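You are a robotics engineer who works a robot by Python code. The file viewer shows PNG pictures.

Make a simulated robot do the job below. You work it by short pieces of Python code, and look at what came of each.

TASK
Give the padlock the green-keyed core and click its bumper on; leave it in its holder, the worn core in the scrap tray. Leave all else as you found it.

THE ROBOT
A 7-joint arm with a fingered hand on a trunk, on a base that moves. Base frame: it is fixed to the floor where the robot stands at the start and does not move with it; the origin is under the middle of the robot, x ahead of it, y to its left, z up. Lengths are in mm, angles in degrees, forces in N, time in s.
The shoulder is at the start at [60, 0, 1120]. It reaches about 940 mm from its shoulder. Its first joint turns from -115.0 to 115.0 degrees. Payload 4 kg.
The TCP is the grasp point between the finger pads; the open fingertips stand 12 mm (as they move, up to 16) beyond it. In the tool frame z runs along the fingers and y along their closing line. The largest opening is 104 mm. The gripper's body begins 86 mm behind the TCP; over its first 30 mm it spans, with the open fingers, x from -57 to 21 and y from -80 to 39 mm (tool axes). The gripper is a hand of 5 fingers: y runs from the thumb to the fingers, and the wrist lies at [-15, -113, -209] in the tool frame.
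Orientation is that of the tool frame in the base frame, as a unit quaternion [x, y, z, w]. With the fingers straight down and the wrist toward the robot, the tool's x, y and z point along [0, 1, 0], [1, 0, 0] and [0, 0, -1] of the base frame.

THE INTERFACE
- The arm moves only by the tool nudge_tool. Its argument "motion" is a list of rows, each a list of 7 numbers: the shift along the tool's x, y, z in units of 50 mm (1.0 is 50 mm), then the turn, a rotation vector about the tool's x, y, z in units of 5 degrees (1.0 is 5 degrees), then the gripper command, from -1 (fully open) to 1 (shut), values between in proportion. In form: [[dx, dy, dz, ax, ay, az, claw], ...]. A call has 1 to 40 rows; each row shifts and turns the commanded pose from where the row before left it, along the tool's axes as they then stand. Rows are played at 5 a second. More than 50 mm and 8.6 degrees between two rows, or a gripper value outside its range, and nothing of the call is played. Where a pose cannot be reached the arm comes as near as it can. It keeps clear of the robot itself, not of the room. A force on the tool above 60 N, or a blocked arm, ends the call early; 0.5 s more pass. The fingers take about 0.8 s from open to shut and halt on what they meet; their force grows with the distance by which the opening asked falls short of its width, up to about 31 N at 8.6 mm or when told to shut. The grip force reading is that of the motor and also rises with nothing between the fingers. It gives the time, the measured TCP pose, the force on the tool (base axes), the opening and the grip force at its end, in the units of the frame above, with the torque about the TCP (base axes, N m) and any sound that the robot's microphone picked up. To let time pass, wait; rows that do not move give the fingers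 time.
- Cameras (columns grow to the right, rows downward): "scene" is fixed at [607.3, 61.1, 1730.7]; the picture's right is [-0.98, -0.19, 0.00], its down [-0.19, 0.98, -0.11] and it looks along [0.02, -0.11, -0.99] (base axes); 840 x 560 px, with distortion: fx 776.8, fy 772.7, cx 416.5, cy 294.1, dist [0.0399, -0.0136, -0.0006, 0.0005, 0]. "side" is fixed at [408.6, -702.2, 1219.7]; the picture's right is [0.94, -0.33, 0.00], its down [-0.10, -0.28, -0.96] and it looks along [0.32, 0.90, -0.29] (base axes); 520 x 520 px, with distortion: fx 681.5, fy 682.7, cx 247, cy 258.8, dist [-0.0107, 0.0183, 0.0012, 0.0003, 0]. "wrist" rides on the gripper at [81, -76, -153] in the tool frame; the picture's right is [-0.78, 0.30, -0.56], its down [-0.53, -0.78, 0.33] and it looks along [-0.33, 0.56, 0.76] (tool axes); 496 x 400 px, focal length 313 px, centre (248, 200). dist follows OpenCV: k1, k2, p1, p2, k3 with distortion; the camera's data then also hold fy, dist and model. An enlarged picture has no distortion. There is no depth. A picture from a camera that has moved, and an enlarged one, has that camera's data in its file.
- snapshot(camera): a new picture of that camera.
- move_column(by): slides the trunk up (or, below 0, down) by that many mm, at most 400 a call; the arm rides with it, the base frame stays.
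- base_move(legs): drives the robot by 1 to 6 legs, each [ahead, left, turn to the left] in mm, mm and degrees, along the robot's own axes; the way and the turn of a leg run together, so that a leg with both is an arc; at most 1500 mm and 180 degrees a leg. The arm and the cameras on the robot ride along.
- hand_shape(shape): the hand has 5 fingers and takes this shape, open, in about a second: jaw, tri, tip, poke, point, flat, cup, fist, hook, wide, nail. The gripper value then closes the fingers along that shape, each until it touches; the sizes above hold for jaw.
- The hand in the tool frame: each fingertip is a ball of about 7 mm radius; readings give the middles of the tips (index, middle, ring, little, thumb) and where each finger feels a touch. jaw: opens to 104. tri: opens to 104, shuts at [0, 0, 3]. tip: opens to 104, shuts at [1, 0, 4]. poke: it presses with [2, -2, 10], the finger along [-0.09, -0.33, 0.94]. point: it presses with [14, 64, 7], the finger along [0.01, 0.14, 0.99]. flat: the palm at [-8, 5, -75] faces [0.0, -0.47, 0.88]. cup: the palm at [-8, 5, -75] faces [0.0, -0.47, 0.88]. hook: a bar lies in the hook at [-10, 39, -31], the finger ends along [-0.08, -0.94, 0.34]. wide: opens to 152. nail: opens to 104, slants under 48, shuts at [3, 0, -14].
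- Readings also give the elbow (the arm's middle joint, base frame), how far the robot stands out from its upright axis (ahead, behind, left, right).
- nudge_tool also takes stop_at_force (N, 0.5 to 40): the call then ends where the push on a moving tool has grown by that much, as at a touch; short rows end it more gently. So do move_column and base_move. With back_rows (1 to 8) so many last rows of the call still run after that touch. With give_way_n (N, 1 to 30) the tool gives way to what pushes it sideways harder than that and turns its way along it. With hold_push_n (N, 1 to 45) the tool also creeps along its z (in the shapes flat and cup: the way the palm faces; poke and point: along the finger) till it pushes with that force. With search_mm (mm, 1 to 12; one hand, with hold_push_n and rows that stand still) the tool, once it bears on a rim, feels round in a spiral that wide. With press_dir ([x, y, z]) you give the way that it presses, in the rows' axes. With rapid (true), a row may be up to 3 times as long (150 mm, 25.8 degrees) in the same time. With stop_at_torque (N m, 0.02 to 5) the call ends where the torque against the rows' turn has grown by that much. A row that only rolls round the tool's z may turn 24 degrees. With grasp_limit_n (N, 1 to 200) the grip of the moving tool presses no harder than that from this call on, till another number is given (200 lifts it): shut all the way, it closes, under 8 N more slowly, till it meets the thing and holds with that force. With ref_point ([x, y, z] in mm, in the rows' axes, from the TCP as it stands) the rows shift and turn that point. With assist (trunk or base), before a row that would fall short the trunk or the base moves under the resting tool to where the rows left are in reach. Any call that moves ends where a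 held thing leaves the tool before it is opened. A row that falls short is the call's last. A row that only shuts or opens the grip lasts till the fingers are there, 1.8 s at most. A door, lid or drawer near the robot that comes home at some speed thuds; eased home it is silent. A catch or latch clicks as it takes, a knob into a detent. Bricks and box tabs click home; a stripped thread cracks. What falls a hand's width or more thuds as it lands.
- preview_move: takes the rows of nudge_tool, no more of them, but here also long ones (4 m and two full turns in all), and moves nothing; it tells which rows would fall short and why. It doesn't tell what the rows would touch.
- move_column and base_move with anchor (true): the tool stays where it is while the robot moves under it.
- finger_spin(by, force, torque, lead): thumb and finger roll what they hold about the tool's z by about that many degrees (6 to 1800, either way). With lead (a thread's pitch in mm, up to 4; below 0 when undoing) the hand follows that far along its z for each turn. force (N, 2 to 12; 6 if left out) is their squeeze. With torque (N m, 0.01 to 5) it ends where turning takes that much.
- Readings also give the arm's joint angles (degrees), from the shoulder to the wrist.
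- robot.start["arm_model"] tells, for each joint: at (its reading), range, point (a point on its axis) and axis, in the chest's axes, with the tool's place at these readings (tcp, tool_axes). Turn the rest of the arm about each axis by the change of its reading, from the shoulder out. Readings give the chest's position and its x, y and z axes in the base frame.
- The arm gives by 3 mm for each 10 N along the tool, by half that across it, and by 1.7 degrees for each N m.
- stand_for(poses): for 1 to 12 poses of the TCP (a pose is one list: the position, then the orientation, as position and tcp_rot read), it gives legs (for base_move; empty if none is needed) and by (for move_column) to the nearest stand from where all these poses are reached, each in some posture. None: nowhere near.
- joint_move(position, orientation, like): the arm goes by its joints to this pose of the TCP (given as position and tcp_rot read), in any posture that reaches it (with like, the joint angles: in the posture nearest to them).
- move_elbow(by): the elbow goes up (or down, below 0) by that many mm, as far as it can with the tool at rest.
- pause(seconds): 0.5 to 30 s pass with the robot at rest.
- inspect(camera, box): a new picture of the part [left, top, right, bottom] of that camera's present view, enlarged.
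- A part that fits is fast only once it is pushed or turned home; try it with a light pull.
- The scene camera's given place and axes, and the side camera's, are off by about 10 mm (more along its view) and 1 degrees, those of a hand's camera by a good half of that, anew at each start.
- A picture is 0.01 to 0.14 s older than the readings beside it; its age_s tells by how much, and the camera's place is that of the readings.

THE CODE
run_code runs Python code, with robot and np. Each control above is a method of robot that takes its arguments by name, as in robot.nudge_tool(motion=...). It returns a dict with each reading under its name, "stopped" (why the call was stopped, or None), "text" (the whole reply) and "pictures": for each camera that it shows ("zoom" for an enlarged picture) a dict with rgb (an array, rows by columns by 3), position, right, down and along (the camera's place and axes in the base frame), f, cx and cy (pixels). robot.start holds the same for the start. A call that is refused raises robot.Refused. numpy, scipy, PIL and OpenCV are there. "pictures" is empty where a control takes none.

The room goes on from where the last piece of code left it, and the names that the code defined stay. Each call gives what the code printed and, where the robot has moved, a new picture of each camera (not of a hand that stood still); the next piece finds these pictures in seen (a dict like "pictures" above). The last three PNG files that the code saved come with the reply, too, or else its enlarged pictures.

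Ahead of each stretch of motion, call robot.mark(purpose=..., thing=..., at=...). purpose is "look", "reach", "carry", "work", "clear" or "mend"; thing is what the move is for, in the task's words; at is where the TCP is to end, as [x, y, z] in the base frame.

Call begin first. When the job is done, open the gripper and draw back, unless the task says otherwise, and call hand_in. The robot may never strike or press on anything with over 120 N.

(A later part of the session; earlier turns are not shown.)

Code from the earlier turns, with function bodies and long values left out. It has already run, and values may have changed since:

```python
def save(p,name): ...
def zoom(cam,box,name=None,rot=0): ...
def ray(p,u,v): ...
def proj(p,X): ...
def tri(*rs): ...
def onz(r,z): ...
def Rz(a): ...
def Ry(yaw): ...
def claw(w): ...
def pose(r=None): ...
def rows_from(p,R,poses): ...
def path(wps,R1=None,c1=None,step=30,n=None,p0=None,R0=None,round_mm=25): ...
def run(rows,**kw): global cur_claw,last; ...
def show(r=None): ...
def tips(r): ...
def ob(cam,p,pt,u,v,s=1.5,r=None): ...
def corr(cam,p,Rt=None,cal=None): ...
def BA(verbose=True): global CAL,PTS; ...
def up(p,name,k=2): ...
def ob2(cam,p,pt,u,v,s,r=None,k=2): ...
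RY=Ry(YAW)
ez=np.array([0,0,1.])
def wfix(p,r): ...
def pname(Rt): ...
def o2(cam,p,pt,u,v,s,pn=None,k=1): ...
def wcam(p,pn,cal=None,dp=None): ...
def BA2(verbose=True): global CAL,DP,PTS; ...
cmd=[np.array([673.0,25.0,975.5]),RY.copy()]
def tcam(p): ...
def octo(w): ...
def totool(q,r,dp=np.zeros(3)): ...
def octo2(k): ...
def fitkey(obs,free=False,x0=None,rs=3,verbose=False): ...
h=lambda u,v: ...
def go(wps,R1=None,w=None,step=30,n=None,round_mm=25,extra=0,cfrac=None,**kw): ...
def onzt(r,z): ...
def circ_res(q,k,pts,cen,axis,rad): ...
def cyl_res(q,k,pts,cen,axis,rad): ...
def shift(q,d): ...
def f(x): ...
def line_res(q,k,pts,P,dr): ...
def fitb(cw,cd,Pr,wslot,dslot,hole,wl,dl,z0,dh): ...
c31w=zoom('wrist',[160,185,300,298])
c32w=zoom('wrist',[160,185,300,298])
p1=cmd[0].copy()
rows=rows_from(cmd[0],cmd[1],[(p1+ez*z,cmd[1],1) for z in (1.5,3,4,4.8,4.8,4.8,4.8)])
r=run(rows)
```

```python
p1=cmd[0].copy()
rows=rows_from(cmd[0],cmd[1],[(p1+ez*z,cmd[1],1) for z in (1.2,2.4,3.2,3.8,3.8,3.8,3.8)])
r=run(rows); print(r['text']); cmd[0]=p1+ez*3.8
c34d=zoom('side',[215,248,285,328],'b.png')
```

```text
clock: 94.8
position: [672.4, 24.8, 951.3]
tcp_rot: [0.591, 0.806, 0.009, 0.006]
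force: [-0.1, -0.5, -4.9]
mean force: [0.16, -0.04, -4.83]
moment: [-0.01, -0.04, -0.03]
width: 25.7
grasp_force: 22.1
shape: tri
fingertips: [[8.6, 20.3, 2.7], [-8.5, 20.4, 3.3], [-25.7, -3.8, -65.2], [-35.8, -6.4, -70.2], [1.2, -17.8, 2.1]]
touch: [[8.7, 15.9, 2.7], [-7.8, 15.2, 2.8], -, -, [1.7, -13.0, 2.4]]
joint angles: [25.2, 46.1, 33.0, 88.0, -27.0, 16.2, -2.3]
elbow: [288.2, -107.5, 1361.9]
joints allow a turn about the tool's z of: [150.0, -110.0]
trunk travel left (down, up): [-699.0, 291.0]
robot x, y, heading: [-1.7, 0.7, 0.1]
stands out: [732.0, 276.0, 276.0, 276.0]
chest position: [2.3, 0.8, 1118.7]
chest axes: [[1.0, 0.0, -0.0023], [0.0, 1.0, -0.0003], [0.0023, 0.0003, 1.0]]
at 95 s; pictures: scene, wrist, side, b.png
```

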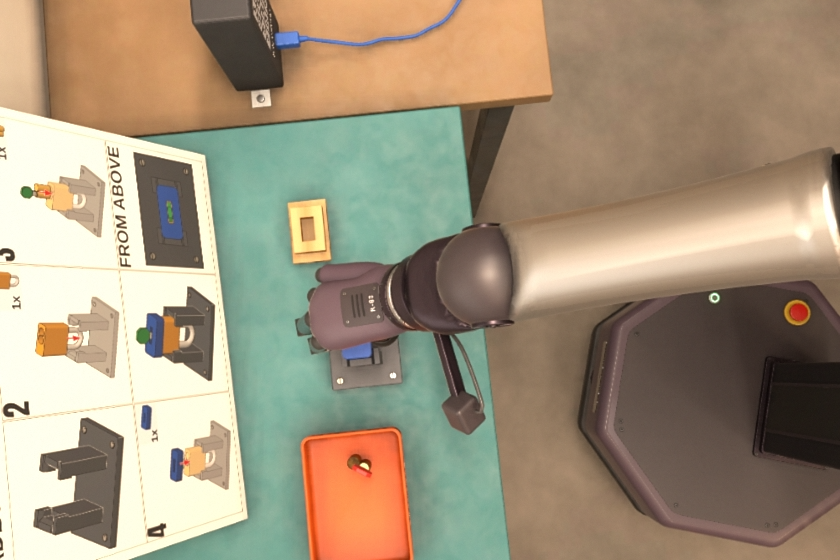

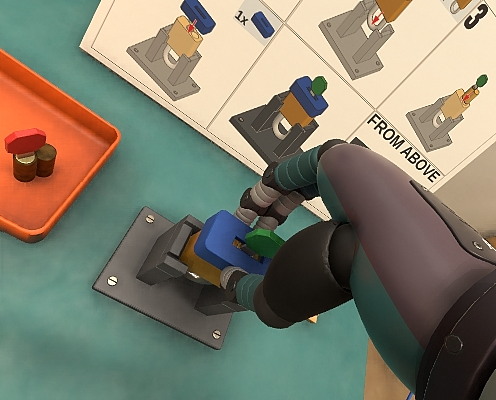

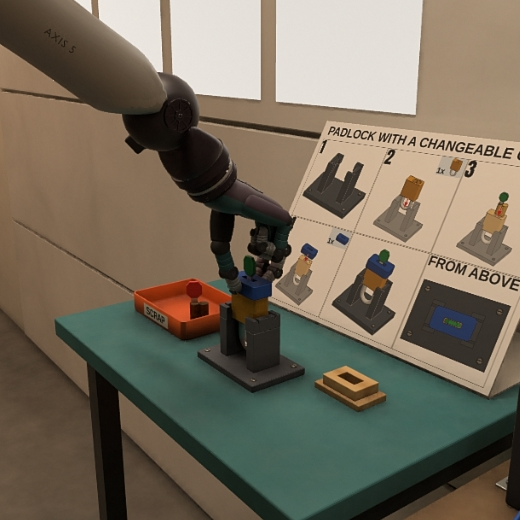

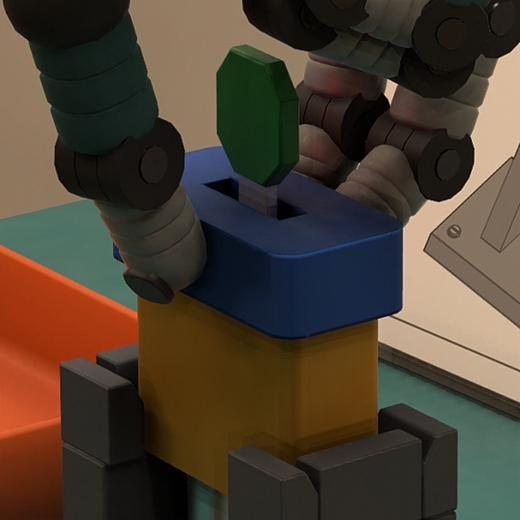

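```python
p1=cmd[0].copy()
robot.mark(purpose='clear',thing='padlock with bumper',at=[580,-20,1060])
rows=rows_from(cmd[0],cmd[1],[(p1-ez*1.2,cmd[1],1),(p1-ez*2.3,cmd[1],1),(p1-ez*2.3,cmd[1],claw(50)),(p1-ez*2.3,cmd[1],claw(50))])
r=run(rows); print(r['text']); cmd[0]=p1-ez*2.3
if r['width']>40:
    go([cmd[0]*[1,1,0]+ez*1045,np.array([540,-70,1070.])],RY,w=100,step=30,round_mm=35,cfrac=(0.35,1))
zoom('side',[215,248,285,328],'a.png'); zoom('scene',[300,275,420,395],'b.png'); zoom('side',[125,240,400,440],'c.png')
```

```text
clock: 96.8
position: [672.2, 24.2, 949.7]
tcp_rot: [0.591, 0.806, 0.009, 0.007]
force: [-0.3, -0.8, -0.2]
mean force: [-0.21, -0.22, 0.12]
moment: [0.01, -0.01, 0.01]
width: 50.2
grasp_force: 0.0
shape: tri
fingertips: [[7.9, 31.9, 4.2], [-9.5, 31.5, 3.5], [-25.3, -7.2, -56.7], [-37.1, -8.0, -62.7], [0.2, -33.0, 3.3]]
joint angles: [25.1, 46.2, 32.9, 87.9, -27.1, 16.1, -2.3]
elbow: [288.4, -108.5, 1361.5]
joints allow a turn about the tool's z of: [150.0, -110.0]
trunk travel left (down, up): [-699.0, 291.0]
robot x, y, heading: [-1.7, 0.7, 0.1]
stands out: [739.0, 276.0, 276.0, 276.0]
chest position: [1.9, 0.7, 1118.8]
chest axes: [[1.0, 0.0, -0.0018], [0.0, 1.0, -0.0003], [0.0018, 0.0003, 1.0]]
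pos [ 540.5  -70.  1068.3] yaw 16.42 zaxis [  0.5   -0.09 -57.3 ] F [0.4, 0.0, 0.0] M [-0.02, -0.03, 0.01] w 96.6 g 0.1 stopped None
   fingertips: [[9.3, 56.9, 3.0], [-9.0, 57.1, 4.3], [-24.7, -6.9, -54.7], [-36.5, -8.2, -62.0], [-0.1, -57.0, 1.8]]
at 100 s; pictures: scene, wrist, side, a.png, b.png, c.png
```

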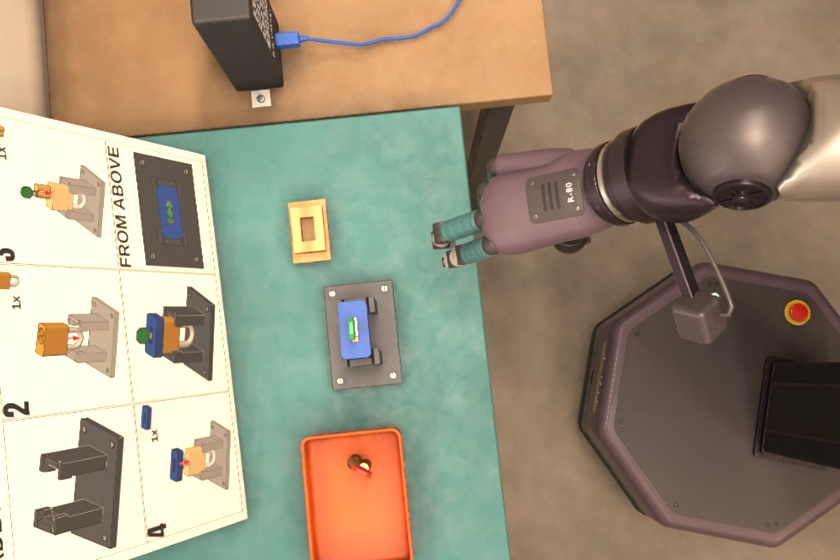

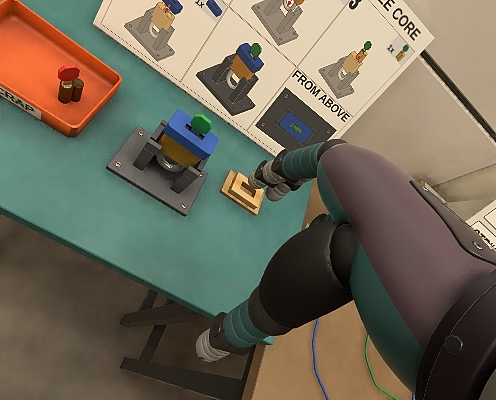

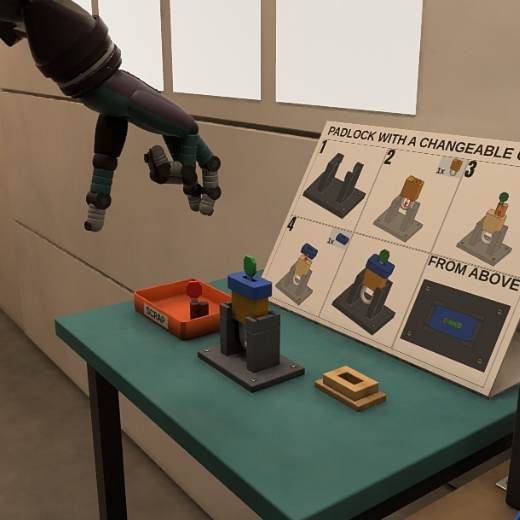

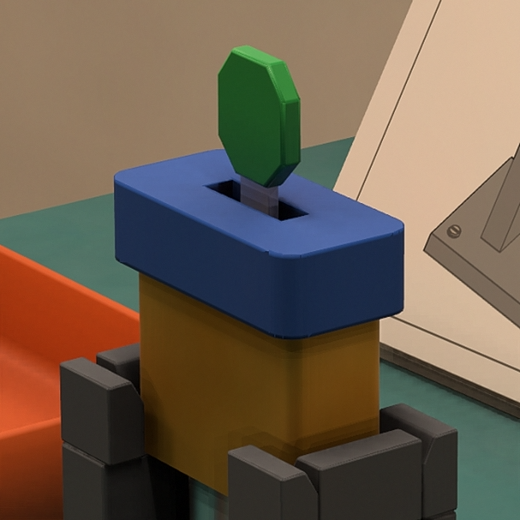

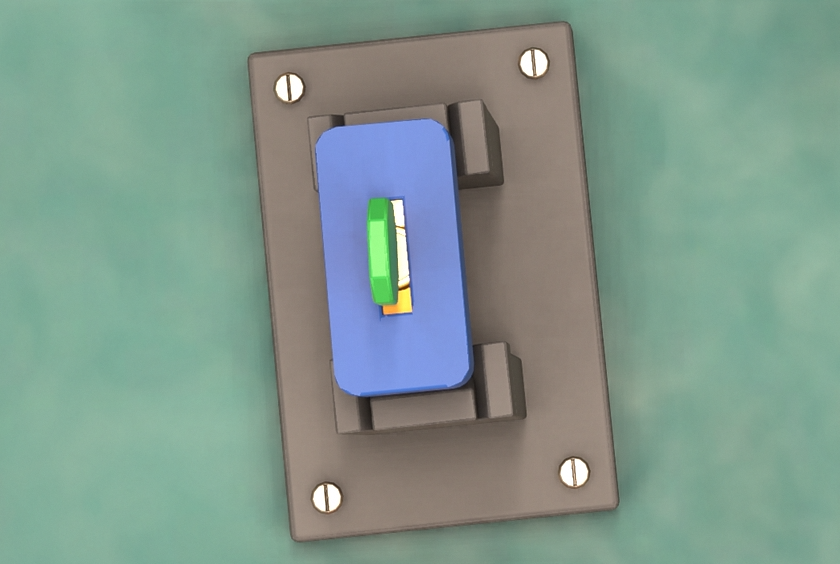

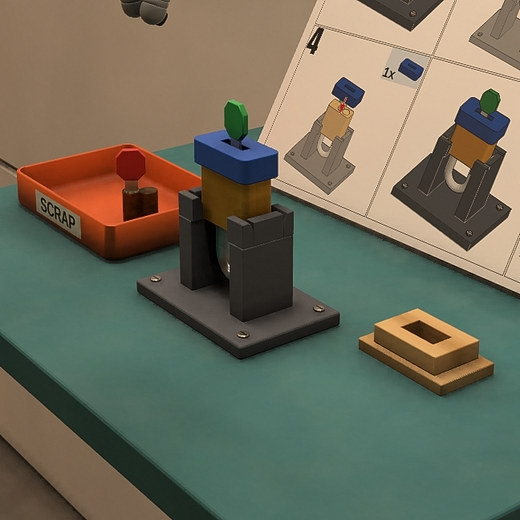

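Request:
hand_in()

```text
Handed in.
```

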